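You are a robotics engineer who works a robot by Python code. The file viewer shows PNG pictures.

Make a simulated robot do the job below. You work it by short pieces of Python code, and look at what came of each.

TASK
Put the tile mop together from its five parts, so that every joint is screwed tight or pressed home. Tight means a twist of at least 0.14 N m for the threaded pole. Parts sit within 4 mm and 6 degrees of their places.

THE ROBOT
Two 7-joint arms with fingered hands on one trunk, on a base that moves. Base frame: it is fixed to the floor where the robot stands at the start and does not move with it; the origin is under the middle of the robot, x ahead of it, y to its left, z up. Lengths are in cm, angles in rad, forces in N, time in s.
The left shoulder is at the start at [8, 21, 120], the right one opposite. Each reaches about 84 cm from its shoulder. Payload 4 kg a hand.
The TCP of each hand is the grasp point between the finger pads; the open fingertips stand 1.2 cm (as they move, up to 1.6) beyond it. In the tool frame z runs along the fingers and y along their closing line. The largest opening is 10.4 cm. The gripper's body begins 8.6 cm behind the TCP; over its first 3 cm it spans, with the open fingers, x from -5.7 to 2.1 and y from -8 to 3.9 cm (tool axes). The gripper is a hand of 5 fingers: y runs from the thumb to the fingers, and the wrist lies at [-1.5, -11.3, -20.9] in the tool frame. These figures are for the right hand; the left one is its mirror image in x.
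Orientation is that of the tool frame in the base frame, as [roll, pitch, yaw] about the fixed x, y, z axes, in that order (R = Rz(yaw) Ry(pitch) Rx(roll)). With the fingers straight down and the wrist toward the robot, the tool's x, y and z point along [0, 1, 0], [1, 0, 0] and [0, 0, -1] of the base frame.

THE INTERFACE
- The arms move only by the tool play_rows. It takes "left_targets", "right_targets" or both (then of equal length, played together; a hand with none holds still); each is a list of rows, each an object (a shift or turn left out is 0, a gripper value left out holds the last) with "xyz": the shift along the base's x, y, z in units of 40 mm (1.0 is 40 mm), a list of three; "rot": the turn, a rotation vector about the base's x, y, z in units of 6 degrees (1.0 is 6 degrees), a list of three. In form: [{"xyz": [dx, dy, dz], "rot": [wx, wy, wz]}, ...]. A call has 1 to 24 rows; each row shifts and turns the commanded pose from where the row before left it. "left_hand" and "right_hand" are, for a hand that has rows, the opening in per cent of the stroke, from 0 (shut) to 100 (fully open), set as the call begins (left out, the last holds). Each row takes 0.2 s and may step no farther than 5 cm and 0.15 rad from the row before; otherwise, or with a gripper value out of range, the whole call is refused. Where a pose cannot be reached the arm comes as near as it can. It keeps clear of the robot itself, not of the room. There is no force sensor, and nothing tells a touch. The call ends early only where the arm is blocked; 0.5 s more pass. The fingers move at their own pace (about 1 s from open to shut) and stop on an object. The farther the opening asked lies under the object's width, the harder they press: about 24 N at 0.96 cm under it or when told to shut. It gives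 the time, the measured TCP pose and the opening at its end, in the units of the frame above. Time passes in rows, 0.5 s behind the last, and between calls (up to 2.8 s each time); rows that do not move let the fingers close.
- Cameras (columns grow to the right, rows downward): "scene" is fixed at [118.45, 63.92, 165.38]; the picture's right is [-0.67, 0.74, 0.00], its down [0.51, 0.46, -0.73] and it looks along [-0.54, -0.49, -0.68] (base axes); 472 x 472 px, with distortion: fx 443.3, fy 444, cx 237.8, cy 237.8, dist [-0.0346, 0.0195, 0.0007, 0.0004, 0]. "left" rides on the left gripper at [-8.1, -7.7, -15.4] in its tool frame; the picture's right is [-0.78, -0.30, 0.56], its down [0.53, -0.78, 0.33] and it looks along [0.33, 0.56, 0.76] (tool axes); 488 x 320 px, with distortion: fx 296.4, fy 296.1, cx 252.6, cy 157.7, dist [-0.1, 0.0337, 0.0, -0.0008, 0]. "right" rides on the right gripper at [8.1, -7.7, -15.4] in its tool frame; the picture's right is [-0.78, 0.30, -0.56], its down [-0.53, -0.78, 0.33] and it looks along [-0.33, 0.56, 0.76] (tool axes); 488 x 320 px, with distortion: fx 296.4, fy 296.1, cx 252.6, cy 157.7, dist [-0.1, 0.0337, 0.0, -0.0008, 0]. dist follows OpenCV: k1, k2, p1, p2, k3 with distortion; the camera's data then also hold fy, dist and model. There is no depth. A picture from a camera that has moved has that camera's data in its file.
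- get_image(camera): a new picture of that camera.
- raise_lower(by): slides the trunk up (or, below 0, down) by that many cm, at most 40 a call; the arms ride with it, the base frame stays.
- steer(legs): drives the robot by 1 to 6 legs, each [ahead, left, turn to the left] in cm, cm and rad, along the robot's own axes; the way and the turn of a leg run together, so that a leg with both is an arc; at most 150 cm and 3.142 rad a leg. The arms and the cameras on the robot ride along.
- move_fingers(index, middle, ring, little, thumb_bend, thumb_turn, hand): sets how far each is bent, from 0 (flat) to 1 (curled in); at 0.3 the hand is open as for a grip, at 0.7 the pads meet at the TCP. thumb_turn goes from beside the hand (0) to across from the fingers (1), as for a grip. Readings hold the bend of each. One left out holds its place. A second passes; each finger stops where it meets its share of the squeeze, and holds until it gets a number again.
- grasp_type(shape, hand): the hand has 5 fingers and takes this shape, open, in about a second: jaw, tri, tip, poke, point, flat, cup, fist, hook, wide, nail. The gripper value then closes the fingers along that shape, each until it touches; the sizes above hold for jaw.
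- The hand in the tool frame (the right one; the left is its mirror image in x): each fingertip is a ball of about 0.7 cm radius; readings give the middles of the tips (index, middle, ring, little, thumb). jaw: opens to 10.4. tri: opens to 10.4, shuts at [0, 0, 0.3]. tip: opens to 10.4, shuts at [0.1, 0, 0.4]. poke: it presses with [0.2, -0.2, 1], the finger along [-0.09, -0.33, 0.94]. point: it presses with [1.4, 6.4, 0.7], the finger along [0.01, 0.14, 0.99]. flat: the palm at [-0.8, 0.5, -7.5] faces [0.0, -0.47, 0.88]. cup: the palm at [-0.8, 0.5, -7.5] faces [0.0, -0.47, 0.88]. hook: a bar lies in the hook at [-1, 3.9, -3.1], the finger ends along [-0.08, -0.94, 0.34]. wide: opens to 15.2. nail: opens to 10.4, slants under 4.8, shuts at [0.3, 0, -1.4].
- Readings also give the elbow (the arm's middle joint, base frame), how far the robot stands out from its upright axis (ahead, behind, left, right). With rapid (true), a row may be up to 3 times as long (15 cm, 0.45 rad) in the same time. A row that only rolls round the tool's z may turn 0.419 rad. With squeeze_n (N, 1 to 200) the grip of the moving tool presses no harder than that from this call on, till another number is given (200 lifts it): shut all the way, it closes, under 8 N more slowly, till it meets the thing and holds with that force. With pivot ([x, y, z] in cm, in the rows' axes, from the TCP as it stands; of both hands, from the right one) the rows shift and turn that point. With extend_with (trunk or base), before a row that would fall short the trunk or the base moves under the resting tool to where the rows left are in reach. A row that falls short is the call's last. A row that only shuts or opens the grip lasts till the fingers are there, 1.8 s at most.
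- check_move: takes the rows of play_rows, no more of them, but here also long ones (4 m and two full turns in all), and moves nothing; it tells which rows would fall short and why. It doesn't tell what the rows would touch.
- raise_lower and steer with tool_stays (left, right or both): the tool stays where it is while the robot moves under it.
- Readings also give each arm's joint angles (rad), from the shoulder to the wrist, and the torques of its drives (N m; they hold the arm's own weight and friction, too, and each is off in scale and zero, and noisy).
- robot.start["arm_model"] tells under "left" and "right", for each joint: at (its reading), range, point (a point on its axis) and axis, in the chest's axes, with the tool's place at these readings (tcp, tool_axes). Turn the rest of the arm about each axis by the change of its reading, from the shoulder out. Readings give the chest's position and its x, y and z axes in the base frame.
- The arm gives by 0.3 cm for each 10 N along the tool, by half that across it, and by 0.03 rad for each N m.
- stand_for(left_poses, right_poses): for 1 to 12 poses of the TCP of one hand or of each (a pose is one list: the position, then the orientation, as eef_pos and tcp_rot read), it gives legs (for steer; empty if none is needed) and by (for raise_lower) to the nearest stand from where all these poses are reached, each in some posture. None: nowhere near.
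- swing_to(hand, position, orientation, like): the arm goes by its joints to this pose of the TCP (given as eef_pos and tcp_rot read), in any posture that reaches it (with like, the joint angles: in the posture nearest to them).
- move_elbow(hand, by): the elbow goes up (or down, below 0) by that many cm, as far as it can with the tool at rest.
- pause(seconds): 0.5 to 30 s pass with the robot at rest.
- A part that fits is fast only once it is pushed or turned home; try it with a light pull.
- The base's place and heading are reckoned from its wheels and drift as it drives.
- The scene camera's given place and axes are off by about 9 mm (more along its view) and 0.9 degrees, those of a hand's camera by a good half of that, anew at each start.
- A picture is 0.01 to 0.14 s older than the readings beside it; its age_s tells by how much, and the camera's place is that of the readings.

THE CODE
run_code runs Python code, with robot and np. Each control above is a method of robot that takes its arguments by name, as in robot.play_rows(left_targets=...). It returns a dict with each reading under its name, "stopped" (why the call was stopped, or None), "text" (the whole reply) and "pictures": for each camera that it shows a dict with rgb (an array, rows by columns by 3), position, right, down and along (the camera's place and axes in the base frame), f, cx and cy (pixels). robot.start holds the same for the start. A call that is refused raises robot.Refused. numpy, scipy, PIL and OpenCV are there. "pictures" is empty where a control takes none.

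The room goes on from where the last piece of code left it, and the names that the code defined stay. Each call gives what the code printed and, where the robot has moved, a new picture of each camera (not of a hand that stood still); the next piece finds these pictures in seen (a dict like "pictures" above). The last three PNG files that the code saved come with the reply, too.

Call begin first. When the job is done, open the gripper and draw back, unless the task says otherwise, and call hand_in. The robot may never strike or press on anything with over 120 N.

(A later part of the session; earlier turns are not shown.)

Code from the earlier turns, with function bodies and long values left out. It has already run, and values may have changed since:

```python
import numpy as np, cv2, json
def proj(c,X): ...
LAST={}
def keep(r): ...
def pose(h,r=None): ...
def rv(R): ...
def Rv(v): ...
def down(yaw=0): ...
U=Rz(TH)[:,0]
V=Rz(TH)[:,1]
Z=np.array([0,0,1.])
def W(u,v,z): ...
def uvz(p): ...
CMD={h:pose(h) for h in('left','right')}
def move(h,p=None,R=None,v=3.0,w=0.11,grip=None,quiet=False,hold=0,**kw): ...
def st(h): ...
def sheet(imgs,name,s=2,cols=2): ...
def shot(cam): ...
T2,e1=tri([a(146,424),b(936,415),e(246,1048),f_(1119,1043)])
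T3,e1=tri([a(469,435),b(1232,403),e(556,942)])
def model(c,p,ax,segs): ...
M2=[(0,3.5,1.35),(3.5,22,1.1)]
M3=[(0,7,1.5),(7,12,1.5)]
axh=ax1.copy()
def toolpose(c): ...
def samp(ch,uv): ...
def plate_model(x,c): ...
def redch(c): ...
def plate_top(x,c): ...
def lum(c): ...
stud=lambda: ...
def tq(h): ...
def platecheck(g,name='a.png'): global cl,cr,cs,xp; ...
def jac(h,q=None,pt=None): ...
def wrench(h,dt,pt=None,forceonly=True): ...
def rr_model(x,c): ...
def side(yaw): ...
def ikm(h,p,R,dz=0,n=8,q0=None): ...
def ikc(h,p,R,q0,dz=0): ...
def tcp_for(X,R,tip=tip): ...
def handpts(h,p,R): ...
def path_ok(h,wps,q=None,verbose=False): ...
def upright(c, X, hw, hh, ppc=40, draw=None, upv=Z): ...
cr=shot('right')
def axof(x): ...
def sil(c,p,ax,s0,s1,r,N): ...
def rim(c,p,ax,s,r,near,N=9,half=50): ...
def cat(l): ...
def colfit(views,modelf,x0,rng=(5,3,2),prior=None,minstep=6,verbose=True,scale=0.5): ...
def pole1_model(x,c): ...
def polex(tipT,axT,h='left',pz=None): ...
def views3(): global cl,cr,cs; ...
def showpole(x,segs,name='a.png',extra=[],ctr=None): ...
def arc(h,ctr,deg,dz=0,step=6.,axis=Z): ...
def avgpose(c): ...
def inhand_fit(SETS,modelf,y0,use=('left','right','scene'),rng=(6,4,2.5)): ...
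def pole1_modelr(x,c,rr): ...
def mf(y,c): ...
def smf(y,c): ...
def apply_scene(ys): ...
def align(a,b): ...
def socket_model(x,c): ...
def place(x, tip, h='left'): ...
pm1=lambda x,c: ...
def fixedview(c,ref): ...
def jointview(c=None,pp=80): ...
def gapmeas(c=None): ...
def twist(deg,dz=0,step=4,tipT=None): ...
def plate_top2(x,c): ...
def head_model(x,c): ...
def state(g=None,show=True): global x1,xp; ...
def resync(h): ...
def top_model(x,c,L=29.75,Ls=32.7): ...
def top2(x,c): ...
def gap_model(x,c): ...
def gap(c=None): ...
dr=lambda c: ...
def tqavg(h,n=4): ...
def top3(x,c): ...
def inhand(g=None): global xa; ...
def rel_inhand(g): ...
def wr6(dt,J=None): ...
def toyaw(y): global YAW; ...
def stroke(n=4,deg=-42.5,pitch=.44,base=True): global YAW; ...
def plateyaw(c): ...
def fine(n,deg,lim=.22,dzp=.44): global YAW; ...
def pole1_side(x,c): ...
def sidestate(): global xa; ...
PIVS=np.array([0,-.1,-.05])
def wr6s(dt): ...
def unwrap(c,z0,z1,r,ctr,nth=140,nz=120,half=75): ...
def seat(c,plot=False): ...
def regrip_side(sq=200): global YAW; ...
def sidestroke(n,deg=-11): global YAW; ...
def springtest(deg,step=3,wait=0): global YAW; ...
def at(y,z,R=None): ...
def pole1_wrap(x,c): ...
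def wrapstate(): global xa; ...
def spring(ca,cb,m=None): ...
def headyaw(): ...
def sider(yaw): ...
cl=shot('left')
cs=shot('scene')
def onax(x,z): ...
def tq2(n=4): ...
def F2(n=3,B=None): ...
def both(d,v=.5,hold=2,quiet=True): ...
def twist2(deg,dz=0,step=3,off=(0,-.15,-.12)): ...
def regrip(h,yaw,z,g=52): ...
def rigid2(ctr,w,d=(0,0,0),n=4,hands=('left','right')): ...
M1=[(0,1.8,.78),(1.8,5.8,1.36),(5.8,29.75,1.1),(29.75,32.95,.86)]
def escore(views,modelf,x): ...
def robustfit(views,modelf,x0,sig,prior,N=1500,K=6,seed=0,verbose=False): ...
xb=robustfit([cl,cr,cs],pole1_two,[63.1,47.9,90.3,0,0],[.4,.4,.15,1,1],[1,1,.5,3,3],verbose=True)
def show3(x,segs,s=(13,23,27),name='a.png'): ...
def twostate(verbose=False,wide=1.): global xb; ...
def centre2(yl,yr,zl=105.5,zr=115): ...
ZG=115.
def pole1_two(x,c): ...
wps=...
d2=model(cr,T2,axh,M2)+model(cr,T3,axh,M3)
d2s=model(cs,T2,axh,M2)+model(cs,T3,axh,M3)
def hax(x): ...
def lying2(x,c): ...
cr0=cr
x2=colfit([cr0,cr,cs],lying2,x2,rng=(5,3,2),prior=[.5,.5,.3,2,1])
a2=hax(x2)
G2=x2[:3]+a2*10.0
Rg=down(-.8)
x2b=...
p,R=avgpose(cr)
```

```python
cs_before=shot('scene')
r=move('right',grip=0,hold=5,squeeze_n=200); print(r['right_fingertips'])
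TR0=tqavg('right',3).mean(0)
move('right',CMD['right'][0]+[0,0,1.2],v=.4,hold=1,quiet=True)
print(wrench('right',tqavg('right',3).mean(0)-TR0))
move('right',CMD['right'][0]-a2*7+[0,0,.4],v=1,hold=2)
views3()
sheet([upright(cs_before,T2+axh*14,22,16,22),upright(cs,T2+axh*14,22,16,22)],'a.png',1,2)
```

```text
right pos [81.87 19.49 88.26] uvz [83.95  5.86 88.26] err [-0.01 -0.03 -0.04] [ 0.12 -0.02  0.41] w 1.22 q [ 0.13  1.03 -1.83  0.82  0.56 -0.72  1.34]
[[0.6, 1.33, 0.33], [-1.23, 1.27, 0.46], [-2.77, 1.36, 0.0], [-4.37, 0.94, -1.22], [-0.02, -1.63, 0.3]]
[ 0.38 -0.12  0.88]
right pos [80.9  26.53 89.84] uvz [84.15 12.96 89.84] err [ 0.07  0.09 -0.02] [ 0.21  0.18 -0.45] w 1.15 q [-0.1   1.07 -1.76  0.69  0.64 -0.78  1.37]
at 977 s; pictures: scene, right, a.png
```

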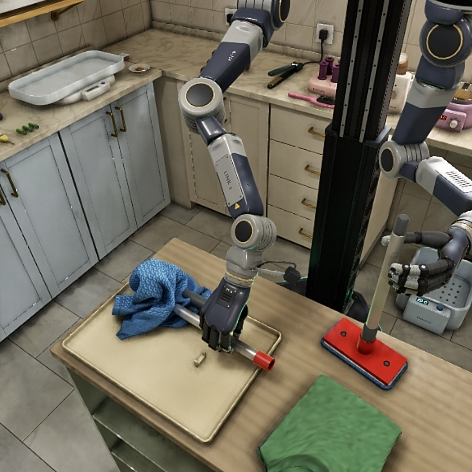

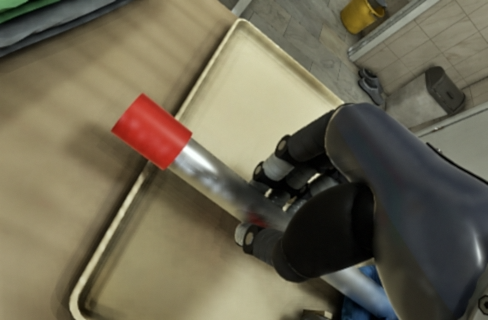

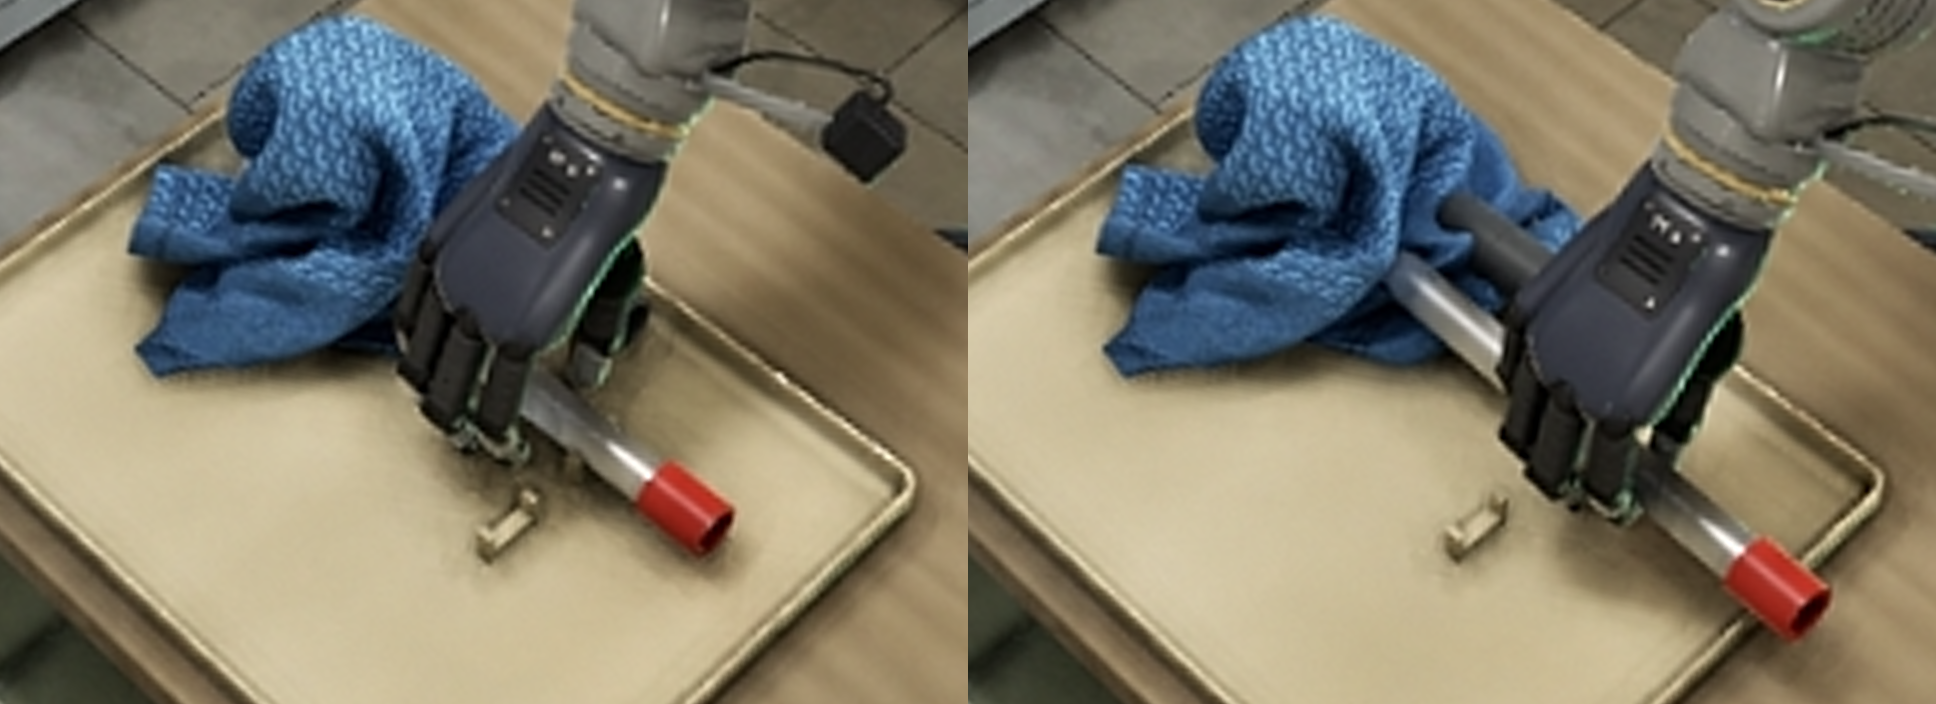

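```python
move('right',CMD['right'][0]-a2*6+[0,0,2]+U*.5,v=1,hold=2)
views3()
sheet([upright(cs,T2+axh*4,26,16,30)],'a.png',1,1)
print(uvz(cr['position']))
```

```text
right pos [80.39 32.46 91.73] uvz [84.61 18.89 91.73] err [-0.03  0.01 -0.09] [ 0.21  0.18 -0.45] w 1.14 q [-0.32  1.1  -1.66  0.48  0.72 -0.8   1.3 ]
[ 76.93  27.51 107.27]
at 979 s; pictures: scene, right, a.png
```

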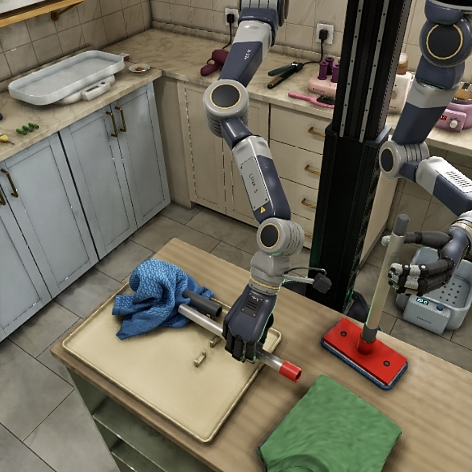

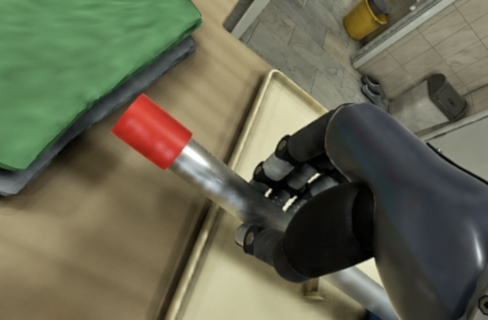

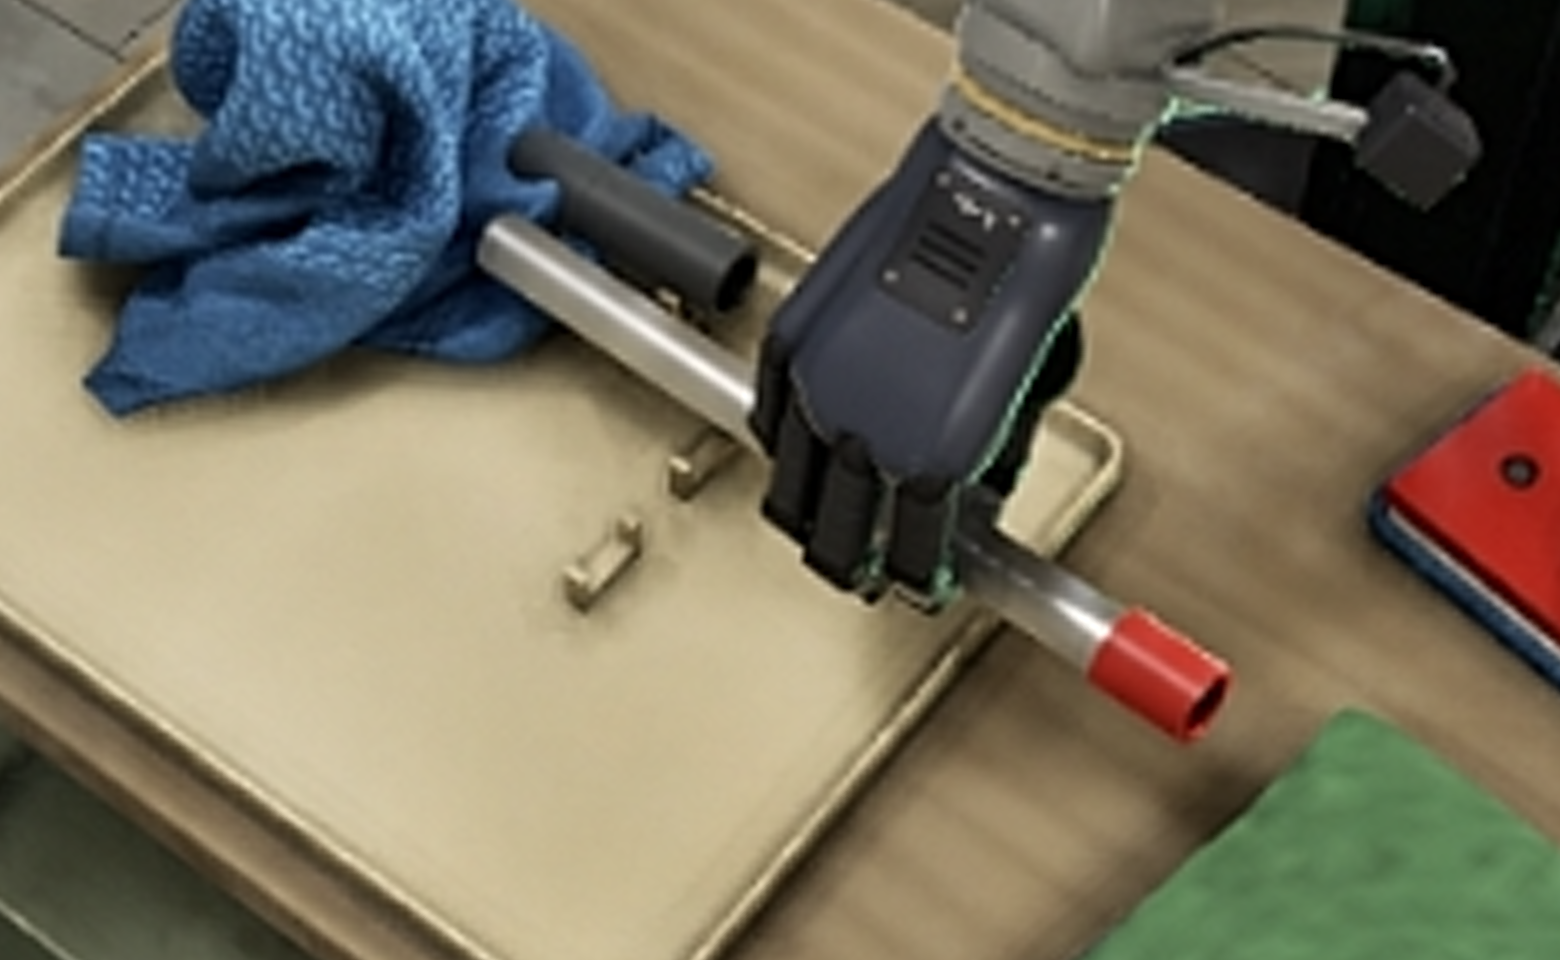

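```python
move('right',CMD['right'][0]+[0,0,11],v=2,quiet=True)
wps=[(W(80,7,114),down(0)),(W(78,8,124),Rv(rv(side(10)@down(0).T)*.33)@down(0)),(W(76,12,138),side(15))]
print(path_ok('right',wps))
for p_,R_ in wps: move('right',p_,R_,v=2.5,w=.09,quiet=True)
keep(robot.pause(seconds=.5)); st('right'); st('left'); print(uvz(np.array(LAST['right_elbow'])))
```

```text
wp [ 80.   7. 114.] [ 0.33  1.33 -1.45  1.48  0.73 -1.39  1.15] 0.0 elb [ 57.63 -22.26 131.48] wr [ 68.65   5.5  134.91]
 wp [ 78.   8. 124.] [ 0.36  1.44 -1.49  1.83  0.42 -1.44  0.85] 0.0 elb [ 57.85 -23.41 134.96] wr [ 59.18   6.41 138.55]
 wp [ 76.  12. 138.] [ 0.76  1.41 -1.44  2.01  0.4  -0.37 -0.52] 0.0 elb [ 50.81 -32.83 133.91] wr [ 58.73  -4.37 139.5 ]
True
right pos [ 73.04  24.27 137.86] uvz [ 76.02  12.01 137.86] err [ 0.02  0.02 -0.14] [ 0.26  0.2  -0.28] w 1.16 q [ 0.77  1.78 -1.68  2.02 -0.36 -0.37  0.53]
left pos [ 62.99  47.55 115.05] uvz [ 69.91  36.62 115.05] err [-0.01 -0.21  0.05] [ 0.33 -0.05 -0.22] w 5.32 q [ 1.45 -0.07 -0.65  1.71  1.5  -1.21  0.09]
[ 50.71 -32.48 145.15]
at 990 s; pictures: scene, right
```

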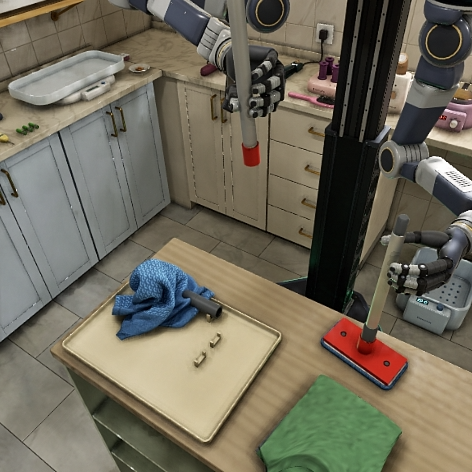

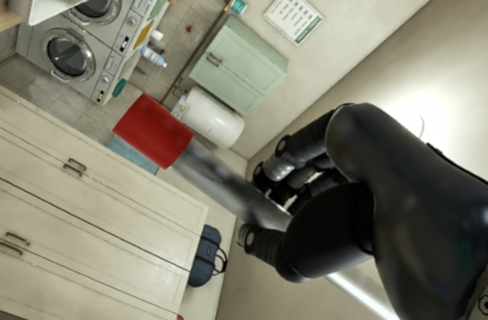

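```python
M2=[(0,3.5,1.32),(3.5,27,1.1)]
def pole2_model(x,c):
    p=x[:3];a=axof(x)
    l=[sil(c,p,a,.4,3.1,1.32,10),rim(c,p,a,0,1.32,c['position'][2]>p[2],9,60),rim(c,p,a,3.5,1.32 if c['position'][2]<p[2]+3.5 else 1.3,True,9,55)]
    if c['cam']=='right': l+=[sil(c,p,a,4,7.5,1.1,10)]
    elif c['cam']=='scene': l+=[sil(c,p,a,4,8,1.1,8),sil(c,p,a,16,26,1.1,20)]
    else: l+=[sil(c,p,a,4,8,1.1,8)]
    return cat(l)
views3(); p,R=avgpose(cr)
xp=np.r_[p+R@[10,0,-.1],0,0]
xp=robustfit([cr,cs],pole2_model,xp,[.3,.3,.2,2,2],[1,1,.5,4,4],verbose=True)
print('in hand',R.T@(xp[:3]-p),R.T@axof(xp))
sheet([upright(cr,xp[:3]+[0,0,5],6,11,40,model(cr,xp[:3],axof(xp),M2)),upright(cs,xp[:3]+[0,0,10],8,14,31,model(cs,xp[:3],axof(xp),M2))],'a.png',1,2)
```

```text
57.3 [ 72.14  24.98 127.95   4.37  -3.46]
57.3 [ 72.14  24.98 127.95   4.39  -3.45]
57.2 [ 72.15  24.98 127.95   4.14  -3.69]
57.2 [ 72.15  24.99 127.95   4.16  -3.68]
37.5 [ 71.93  24.42 127.79   6.23   6.88]
35.9 [ 72.15  24.55 127.8   -1.28   5.09]
28.2 [ 73.06  24.59 127.94  -1.39   0.44]
in hand [ 9.92  0.92 -0.54] [-1.   -0.08  0.04]
at 990 s; pictures: a.png
```

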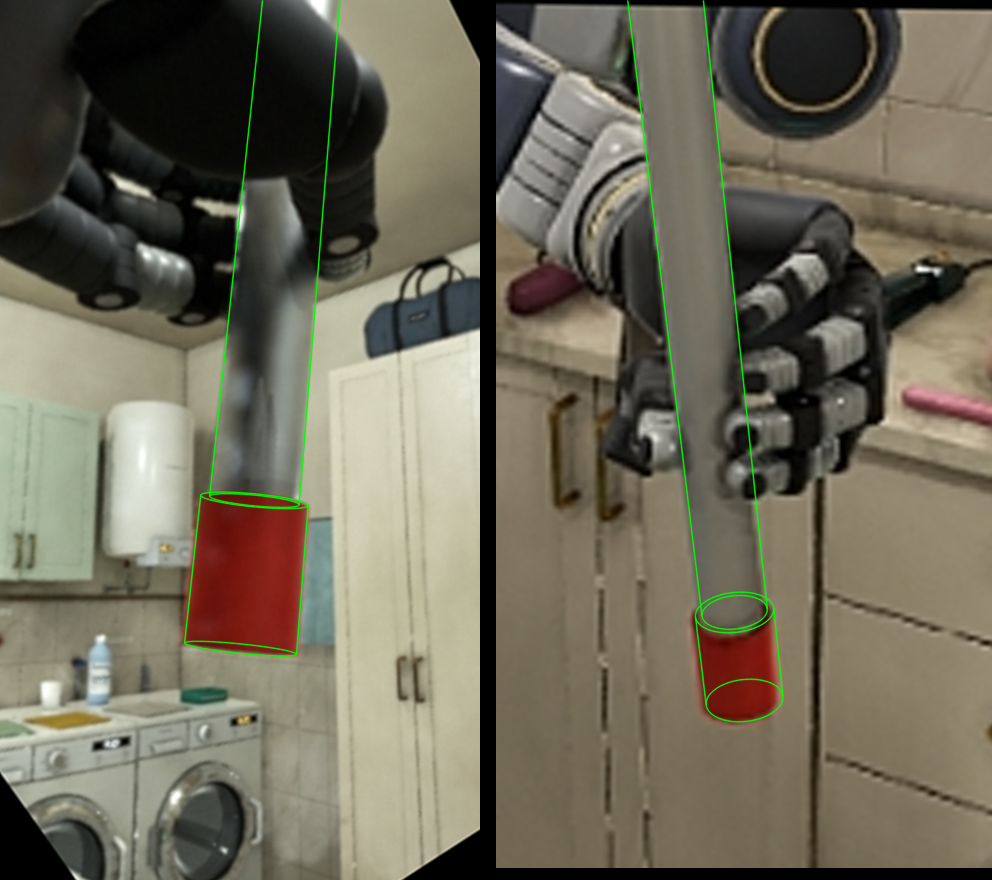

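```python
mT=R.T@(xp[:3]-p); aT=R.T@axof(xp)
def pose_for(X,yaw,mT,aT,axw=Z):
    R0=side(yaw); a=R0@aT; w=np.cross(a,axw); w=w/np.linalg.norm(w)*np.arccos(np.clip(a@axw,-1,1)); R1=Rv(w)@R0
    return np.array(X)-R1@mT,R1
resync('left'); resync('right')
move('left',onax(xb,ZG)-side(-60)@np.array(PIVS),side(-60),v=.3,hold=1,quiet=True)
TOP=onax(xb,123.15)
wps=[pose_for(TOP+[0,0,5]-V*8,22,mT,aT),pose_for(TOP+[0,0,4],25,mT,aT),pose_for(TOP+[0,0,2.2],25,mT,aT)]
print(path_ok('right',wps))
move('right',*wps[0],v=2.5,w=.08,quiet=True); move('right',*wps[1],v=1.5,quiet=True); move('right',*wps[2],v=.6,hold=2)
views3()
def fit1(prior=[1,1,.5,3,3],wide=1):
    global xb
    xb=robustfit([cl,cr,cs],pole1_two,xb,np.array([.3,.3,.12,.8,.8])*wide,prior,N=300,K=3); return xb
print(fit1()); p,R=avgpose(cl); print(R.T@(onax(xb,p[2])-p))
```

```text
wp [ 70.04  28.76 138.13] [ 0.18  1.36 -1.38  1.87  0.2  -0.67 -0.5 ] 0.0 elb [ 59.16 -18.31 132.23] wr [ 54.79  10.5  139.64]
 wp [ 70.04  36.77 137.13] [-0.09  1.25 -1.26  1.63  0.18 -0.62 -0.68] 0.0 elb [ 59.07 -10.46 128.74] wr [ 55.77  17.73 138.64]
 wp [ 70.04  36.77 135.33] [-0.11  1.13 -1.2   1.63  0.16 -0.61 -0.78] 0.0 elb [ 57.65 -10.01 125.41] wr [ 55.77  17.73 136.84]
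True
right pos [ 63.17  47.73 135.12] uvz [ 70.12  36.77 135.12] err [ 0.07  0.02 -0.21] [-0.29  0.19 -0.04] w 1.22 q [-0.07  1.77 -1.84  1.65 -0.19 -0.63  0.38]
[63.05 47.72 90.13 -0.17  0.11]
[-0.   -0.34  0.18]
at 996 s; pictures: scene, right, left
```

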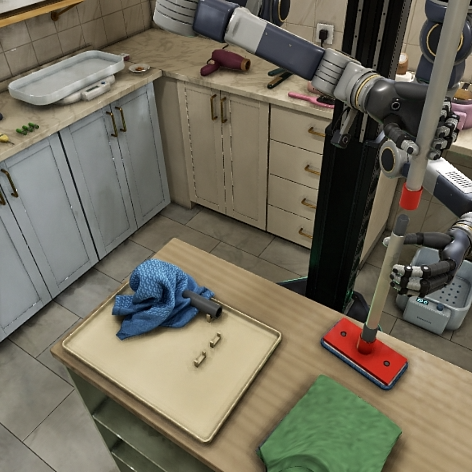

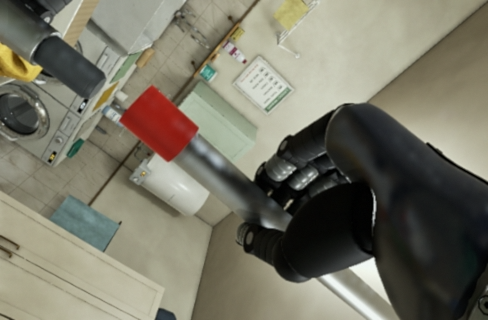

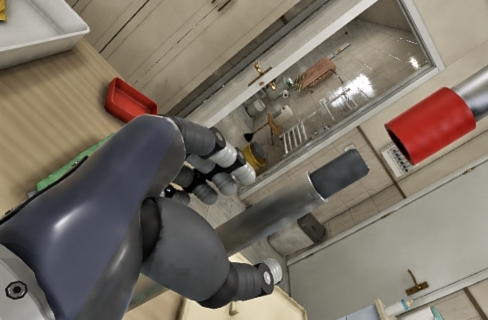

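```python
a=R.T@(onax(xb,p[2])-p); d=(a-PIVS)*[0,1,1]
move('left',CMD['left'][0]+CMD['left'][1]@d*.8,v=.3,hold=2,quiet=True)
BL=tqavg('left',3).mean(0)
r=move('left',grip=0,hold=6,squeeze_n=10,quiet=True); print(r['left_grip_width'])
def fit2():
    global xp
    p,R=avgpose(cr); a=R@aT; x0=np.r_[p+R@mT,np.degrees(np.arctan2(a[0],a[2])),np.degrees(np.arctan2(a[1],a[2]))]
    xp=robustfit([cl,cr,cs],pole2_model,x0,[.2,.2,.15,1,1],[1,1,.5,4,4],N=300,K=3); return xp
def rel():
    views3(); fit1(); fit2(); o=xp[:3]-onax(xb,xp[2])
    print('p1',xb,'p2',xp,'offset',o[:2],'gap',(xp[2]-xb[2]-32.95).round(2)); return o
def showrel(z=124):
    X=onax(xb,z); dr=lambda c:model(c,xb[:3],axof(xb),M1)+model(c,xp[:3],axof(xp),M2)
    sheet([upright(cl,X,4,8,55,dr(cl)),upright(cr,X,4,8,55,dr(cr)),upright(cs,X+[0,0,3],8,20,22,dr(cs))],'a.png',1,3)
rel(); showrel()
```

```text
1.62
p1 [63.1  47.76 90.09 -0.37 -0.07] p2 [ 62.27  47.44 125.14   3.15   0.96] offset [-0.6  -0.27] gap 2.1
at 1002 s; pictures: scene, left, a.png
```

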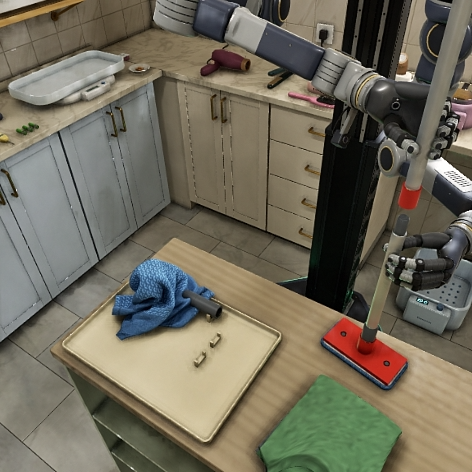

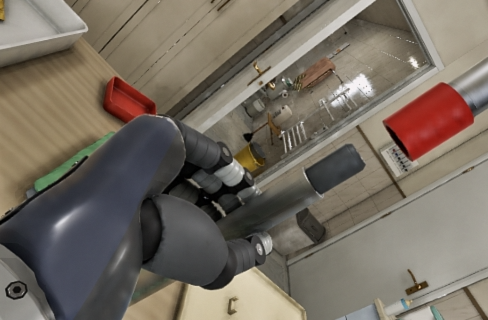

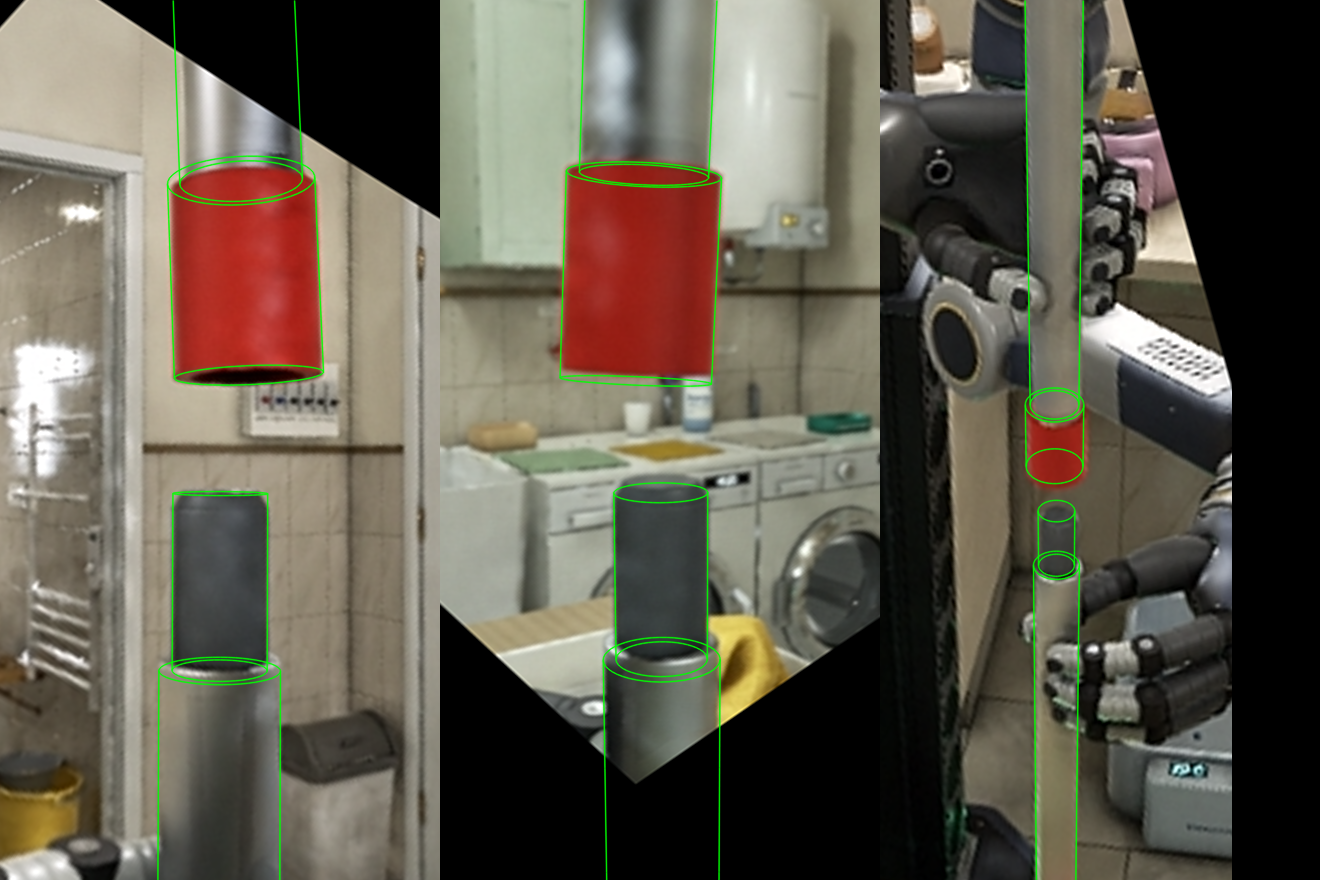

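```python
def servo(gap,gain=1.,rot=True,v=.4):
    # move right hand so that mouth is on pole-1 axis, 'gap' above spigot top
    global mT,aT
    p,R=avgpose(cr); mT=R.T@(xp[:3]-p); aT=R.T@axof(xp)
    tgt=xb[:3]+axof(xb)*(32.95+gap); w=np.cross(axof(xp),axof(xb))*gain*rot
    d=(tgt-xp[:3]); d[:2]*=gain
    Rr=Rv(w); pc,Rc=CMD['right']; m=xp[:3]
    return move('right',m+Rr@(pc-m)+d,Rr@Rc,v=v,w=.02,hold=2,quiet=True)
servo(1.5); rel()
servo(.7); rel(); showrel(); print(mT,aT)
```

```text
p1 [63.21 47.77 90.32 -0.71 -0.02] p2 [ 62.73  47.51 124.65   0.31   1.48] offset [-0.05 -0.25] gap 1.38
p1 [63.07 47.78 90.24 -0.15 -0.17] p2 [ 62.99  47.72 123.78  -0.81   0.09] offset [0.01 0.04] gap 0.59
[ 9.91  0.96 -1.51] [-0.99 -0.09  0.12]
at 1005 s; pictures: scene, right, a.png
```

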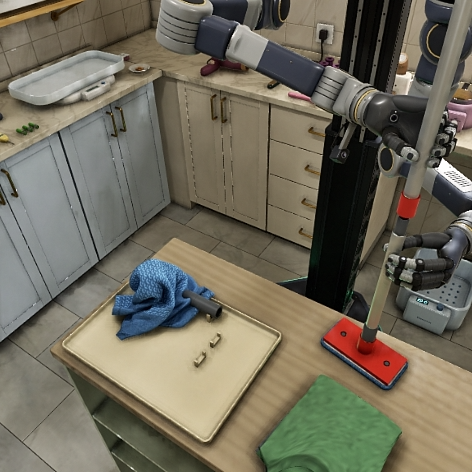

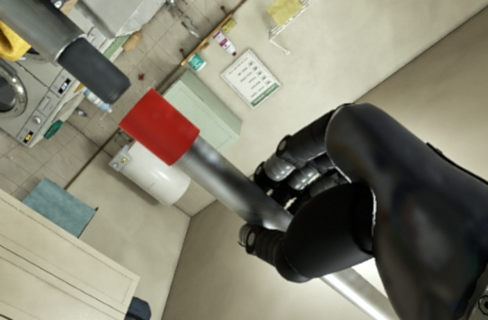

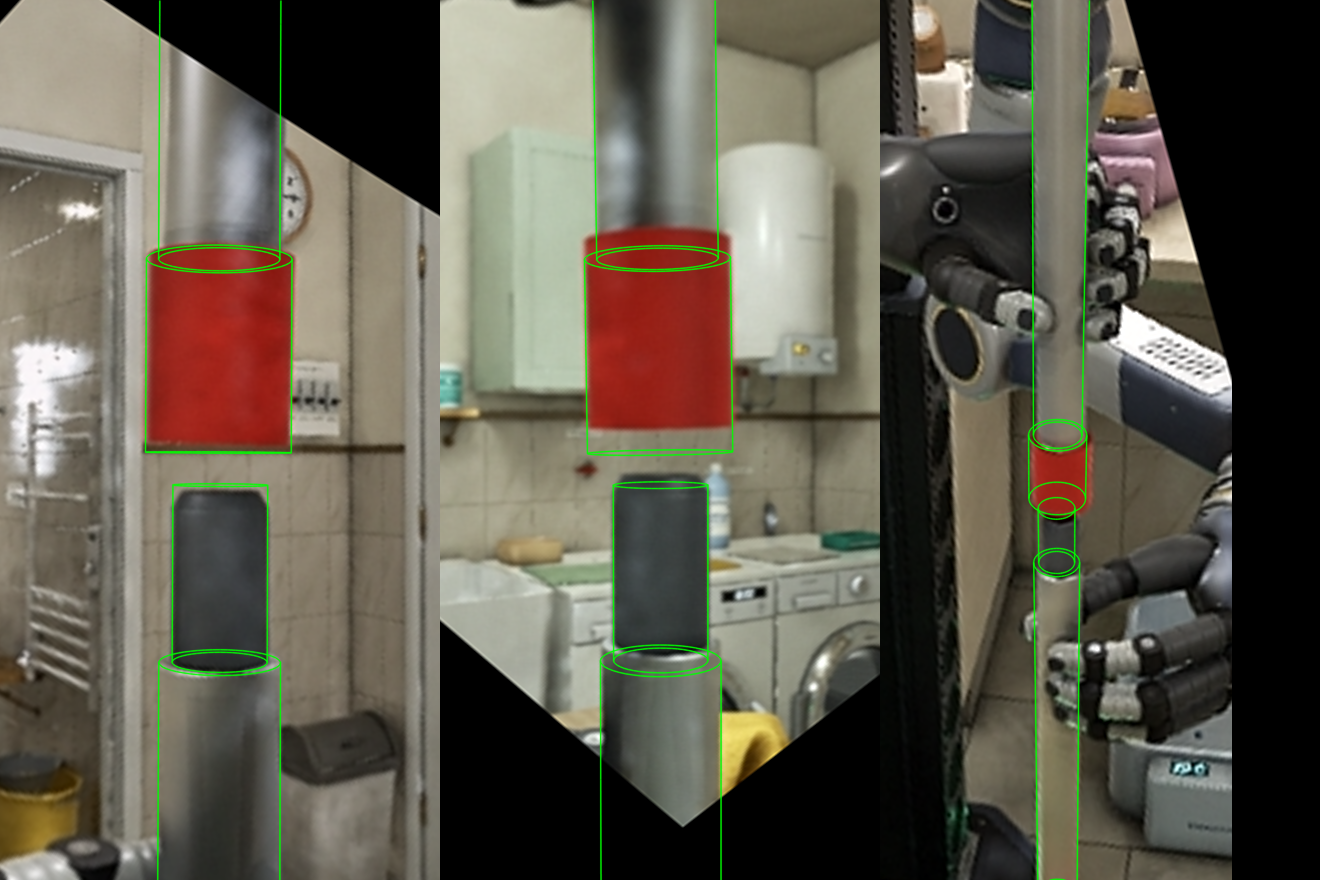

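```python
def redbottom(c,X,z0,z1):
    # height of the lower red edge along the near side of the axis
    w=c['position']-X; w[2]=0; w/=np.linalg.norm(w); n=np.cross(Z,w); zz=np.arange(z0,z1,.02); out=[]
    P_=np.array([[np.r_[X[:2],z]+1.3*(w*np.cos(t)+n*np.sin(t)) for t in np.radians([-25,-12,0,12,25])] for z in zz])
    uv=proj(c,P_.reshape(-1,3)).reshape(len(zz),-1,2); im=c['rgb'].astype(float)
    red=(samp(im[...,0],uv)-samp(im[...,1],uv)).mean(1); m=red>.5*red.max()
    return zz[m].min().round(2),zz[m].max().round(2)
B5=tq2(3); print(redbottom(cl,onax(xb,122),118,129))
for i in range(7):
    move('right',CMD['right'][0]+[0,0,-.5],v=.25,hold=1,quiet=True); f=F2(1,B5); c=shot('left')
    print(i,f,redbottom(c,onax(xb,122),118,129),pose('right')[0])
    if f['right'][2]<-8: break
views3(); X=onax(xb,122); sheet([upright(cl,X,4,8,55),upright(cr,X,4,8,55),upright(cs,X+[0,0,3],8,20,22)],'a.png',1,3)
```

```text
(np.float64(123.92), np.float64(127.28))
0 {'left': array([-0.1,  0.1, -0.2]), 'right': array([-0.1, -0.2, -0.1])} (np.float64(123.38), np.float64(126.76)) [ 62.94  47.8  133.52]
1 {'left': array([ 0.5, -0.1, -0.2]), 'right': array([-0.2, -0.3,  0. ])} (np.float64(122.86), np.float64(126.22)) [ 62.98  47.87 132.99]
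2 {'left': array([-0.1,  0.2, -0.2]), 'right': array([-0.8, -1.5, -0.1])} (np.float64(122.38), np.float64(125.74)) [ 62.88  47.75 132.45]
3 {'left': array([ 0.4, -0.4, -0.6]), 'right': array([-1.2, -0.9, -0.2])} (np.float64(121.82), np.float64(125.2)) [ 62.99  47.76 131.85]
4 {'left': array([ 1. ,  0.3, -0.9]), 'right': array([-1.5, -1.7, -0.2])} (np.float64(121.36), np.float64(124.72)) [ 62.94  47.66 131.5 ]
5 {'left': array([ 0.6,  0.8, -0.4]), 'right': array([-1.9, -2.3, -1.4])} (np.float64(120.94), np.float64(124.32)) [ 63.04  47.78 131.12]
6 {'left': array([ 0.6,  0.8, -0.2]), 'right': array([-2.3, -2.3, -2.9])} (np.float64(120.52), np.float64(123.9)) [ 63.08  47.84 130.62]
at 1016 s; pictures: scene, right, a.png
```

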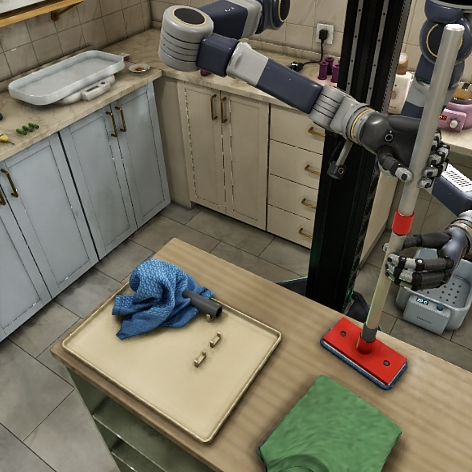

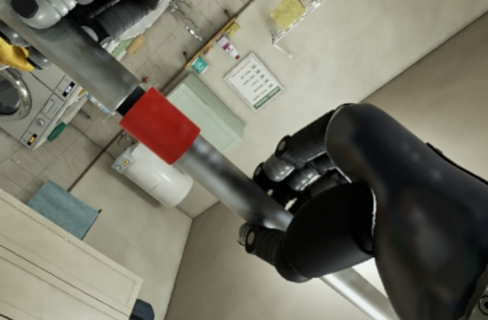

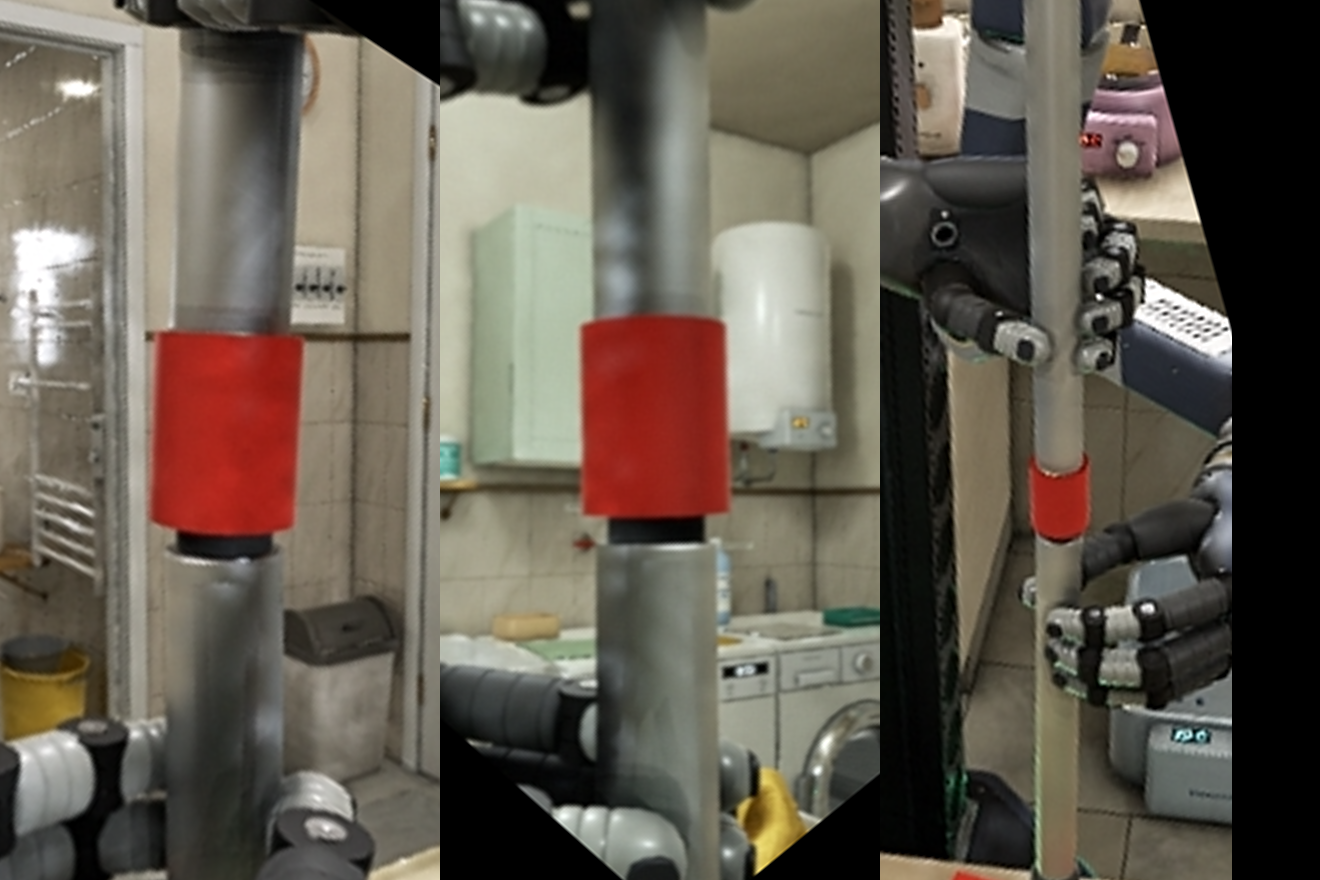

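```python
X=onax(xb,122); rt=np.cross((X-cl['position'])*[1,1,0],Z); rt/=np.linalg.norm(rt)
rigid2(X,np.radians(1.)*np.cross(rt,Z),hands=('right',),n=2)
for i in range(9):
    move('right',CMD['right'][0]+[0,0,-.2],v=.2,hold=1,quiet=True); f=F2(1,B5); c=shot('left')
    print(i,f,redbottom(c,onax(xb,122),118,129),pose('right')[0],CMD['right'][0][2].round(2))
    if f['right'][2]<-19: break
views3(); sheet([upright(cl,X,4,8,55),upright(cr,X,4,8,55),upright(cs,X+[0,0,3],8,20,22)],'a.png',1,3)
```

```text
0 {'left': array([ 1.3, -0. , -0.6]), 'right': array([-1.8, -1.4, -0.5])} (np.float64(120.2), np.float64(123.58)) [ 63.08  48.06 130.42] 130.38
1 {'left': array([ 0.7,  0.4, -0.3]), 'right': array([-1.7, -1.5, -1.1])} (np.float64(120.06), np.float64(123.44)) [ 63.1   47.9  130.19] 130.18
2 {'left': array([ 0.6,  0.6, -0.2]), 'right': array([-2.3, -2.1, -4.1])} (np.float64(120.0), np.float64(123.38)) [ 63.14  47.92 130.04] 129.98
3 {'left': array([ 1.6,  0.8, -0.4]), 'right': array([-2.9, -2.5, -5.4])} (np.float64(120.0), np.float64(123.36)) [ 63.05  47.92 129.93] 129.78
4 {'left': array([ 1.2,  0.4, -0. ]), 'right': array([-3. , -3. , -8.7])} (np.float64(120.0), np.float64(123.36)) [ 63.1   47.96 129.94] 129.58
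5 {'left': array([1.9, 0.8, 0.2]), 'right': array([ -3.7,  -3.5, -11.5])} (np.float64(119.82), np.float64(123.24)) [ 63.15  47.88 129.88] 129.38
6 {'left': array([1.2, 0.2, 1.6]), 'right': array([ -3.6,  -3.2, -14.6])} (np.float64(119.82), np.float64(123.24)) [ 63.2   47.89 129.77] 129.18
7 {'left': array([1.6, 0.3, 2.2]), 'right': array([ -3.6,  -2.9, -16.3])} (np.float64(119.82), np.float64(123.24)) [ 63.36  47.98 129.79] 128.98
8 {'left': array([3.1, 1.3, 2. ]), 'right': array([ -5.2,  -4.9, -15.9])} (np.float64(119.82), np.float64(123.24)) [ 63.37  48.04 129.69] 128.78
at 1026 s; pictures: scene, right, a.png
```

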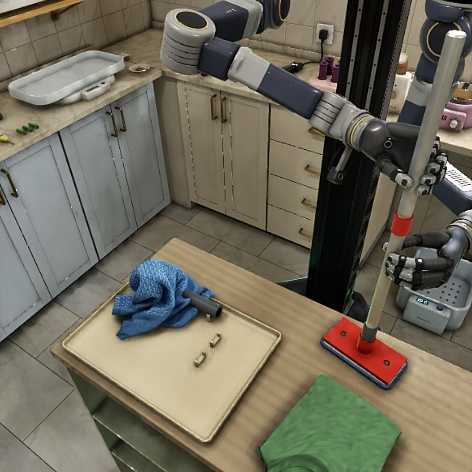

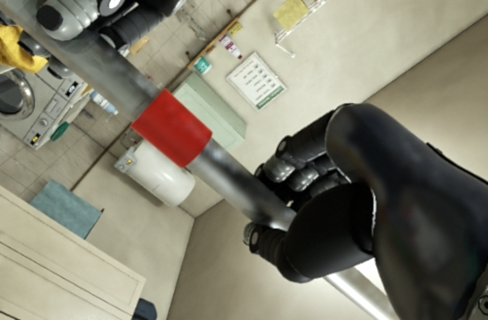

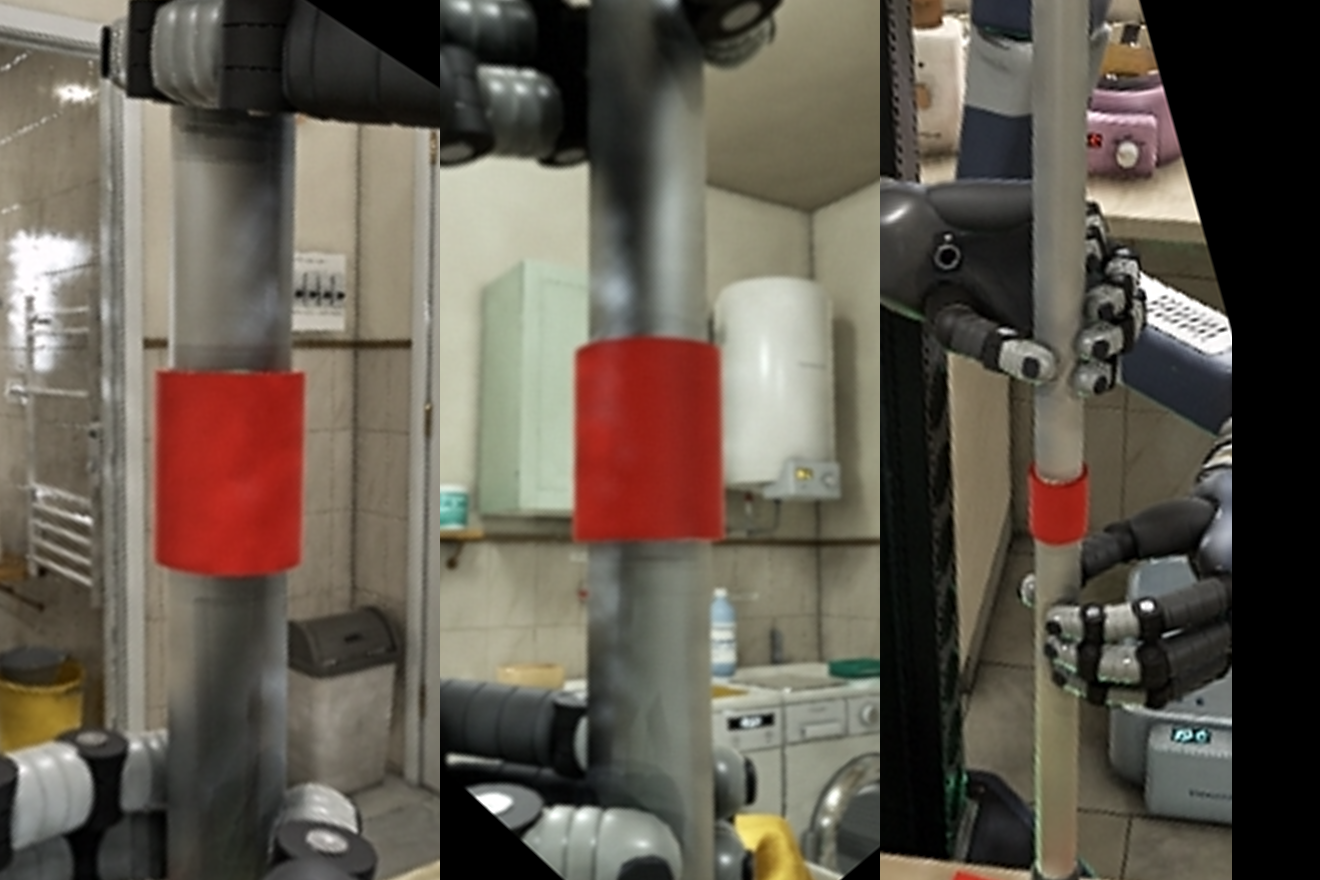

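```python
move('left',grip=0,hold=3,squeeze_n=18,quiet=True)
for i in range(9):
    move('right',CMD['right'][0]+[0,0,.2],v=.2,hold=1,quiet=True); f=F2(1,B5); c=shot('left')
    print(i,f,redbottom(c,onax(xb,122),118,129),pose('right')[0],CMD['right'][0][2].round(2))
    if f['left'][2]<-3.5 or f['right'][2]>8: break
views3(); sheet([upright(cl,X,4,8,55),upright(cr,X,4,8,55),upright(cs,X+[0,0,-3],12,30,14.6)],'a.png',1,3)
```

```text
0 {'left': array([3.8, 2.2, 1.7]), 'right': array([ -4.9,  -5.1, -12.6])} (np.float64(119.82), np.float64(123.26)) [ 63.39  48.04 129.7 ] 128.98
1 {'left': array([4.1, 2.5, 1.6]), 'right': array([ -5.1,  -5.5, -10.8])} (np.float64(119.82), np.float64(123.24)) [ 63.29  48.08 129.61] 129.18
2 {'left': array([4.6, 2.5, 1.4]), 'right': array([-5.2, -5.9, -8.1])} (np.float64(119.82), np.float64(123.24)) [ 63.29  48.07 129.62] 129.38
3 {'left': array([5.1, 2.6, 0.9]), 'right': array([-5.5, -5. , -2.8])} (np.float64(119.82), np.float64(123.26)) [ 63.27  48.08 129.62] 129.58
4 {'left': array([5.9, 2.9, 0.9]), 'right': array([-5.1, -4.4, -1.2])} (np.float64(119.88), np.float64(123.32)) [ 63.25  48.04 129.66] 129.78
5 {'left': array([ 5. ,  2.4, -0.7]), 'right': array([-4.5, -4.3,  0.8])} (np.float64(119.94), np.float64(123.38)) [ 63.17  48.02 129.8 ] 129.98
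6 {'left': array([ 3.9,  1.4, -1.7]), 'right': array([-3.7, -2.9,  2.4])} (np.float64(119.94), np.float64(123.4)) [ 63.22  47.97 129.74] 130.18
7 {'left': array([ 3.4,  1.1, -2.5]), 'right': array([-3.7, -2.9,  3.7])} (np.float64(119.96), np.float64(123.44)) [ 63.02  48.13 130.  ] 130.38
8 {'left': array([ 3.4,  0.8, -3.6]), 'right': array([-3.1, -3. ,  5.2])} (np.float64(120.18), np.float64(123.62)) [ 63.12  47.89 130.15] 130.58
at 1036 s; pictures: scene, right, a.png
```

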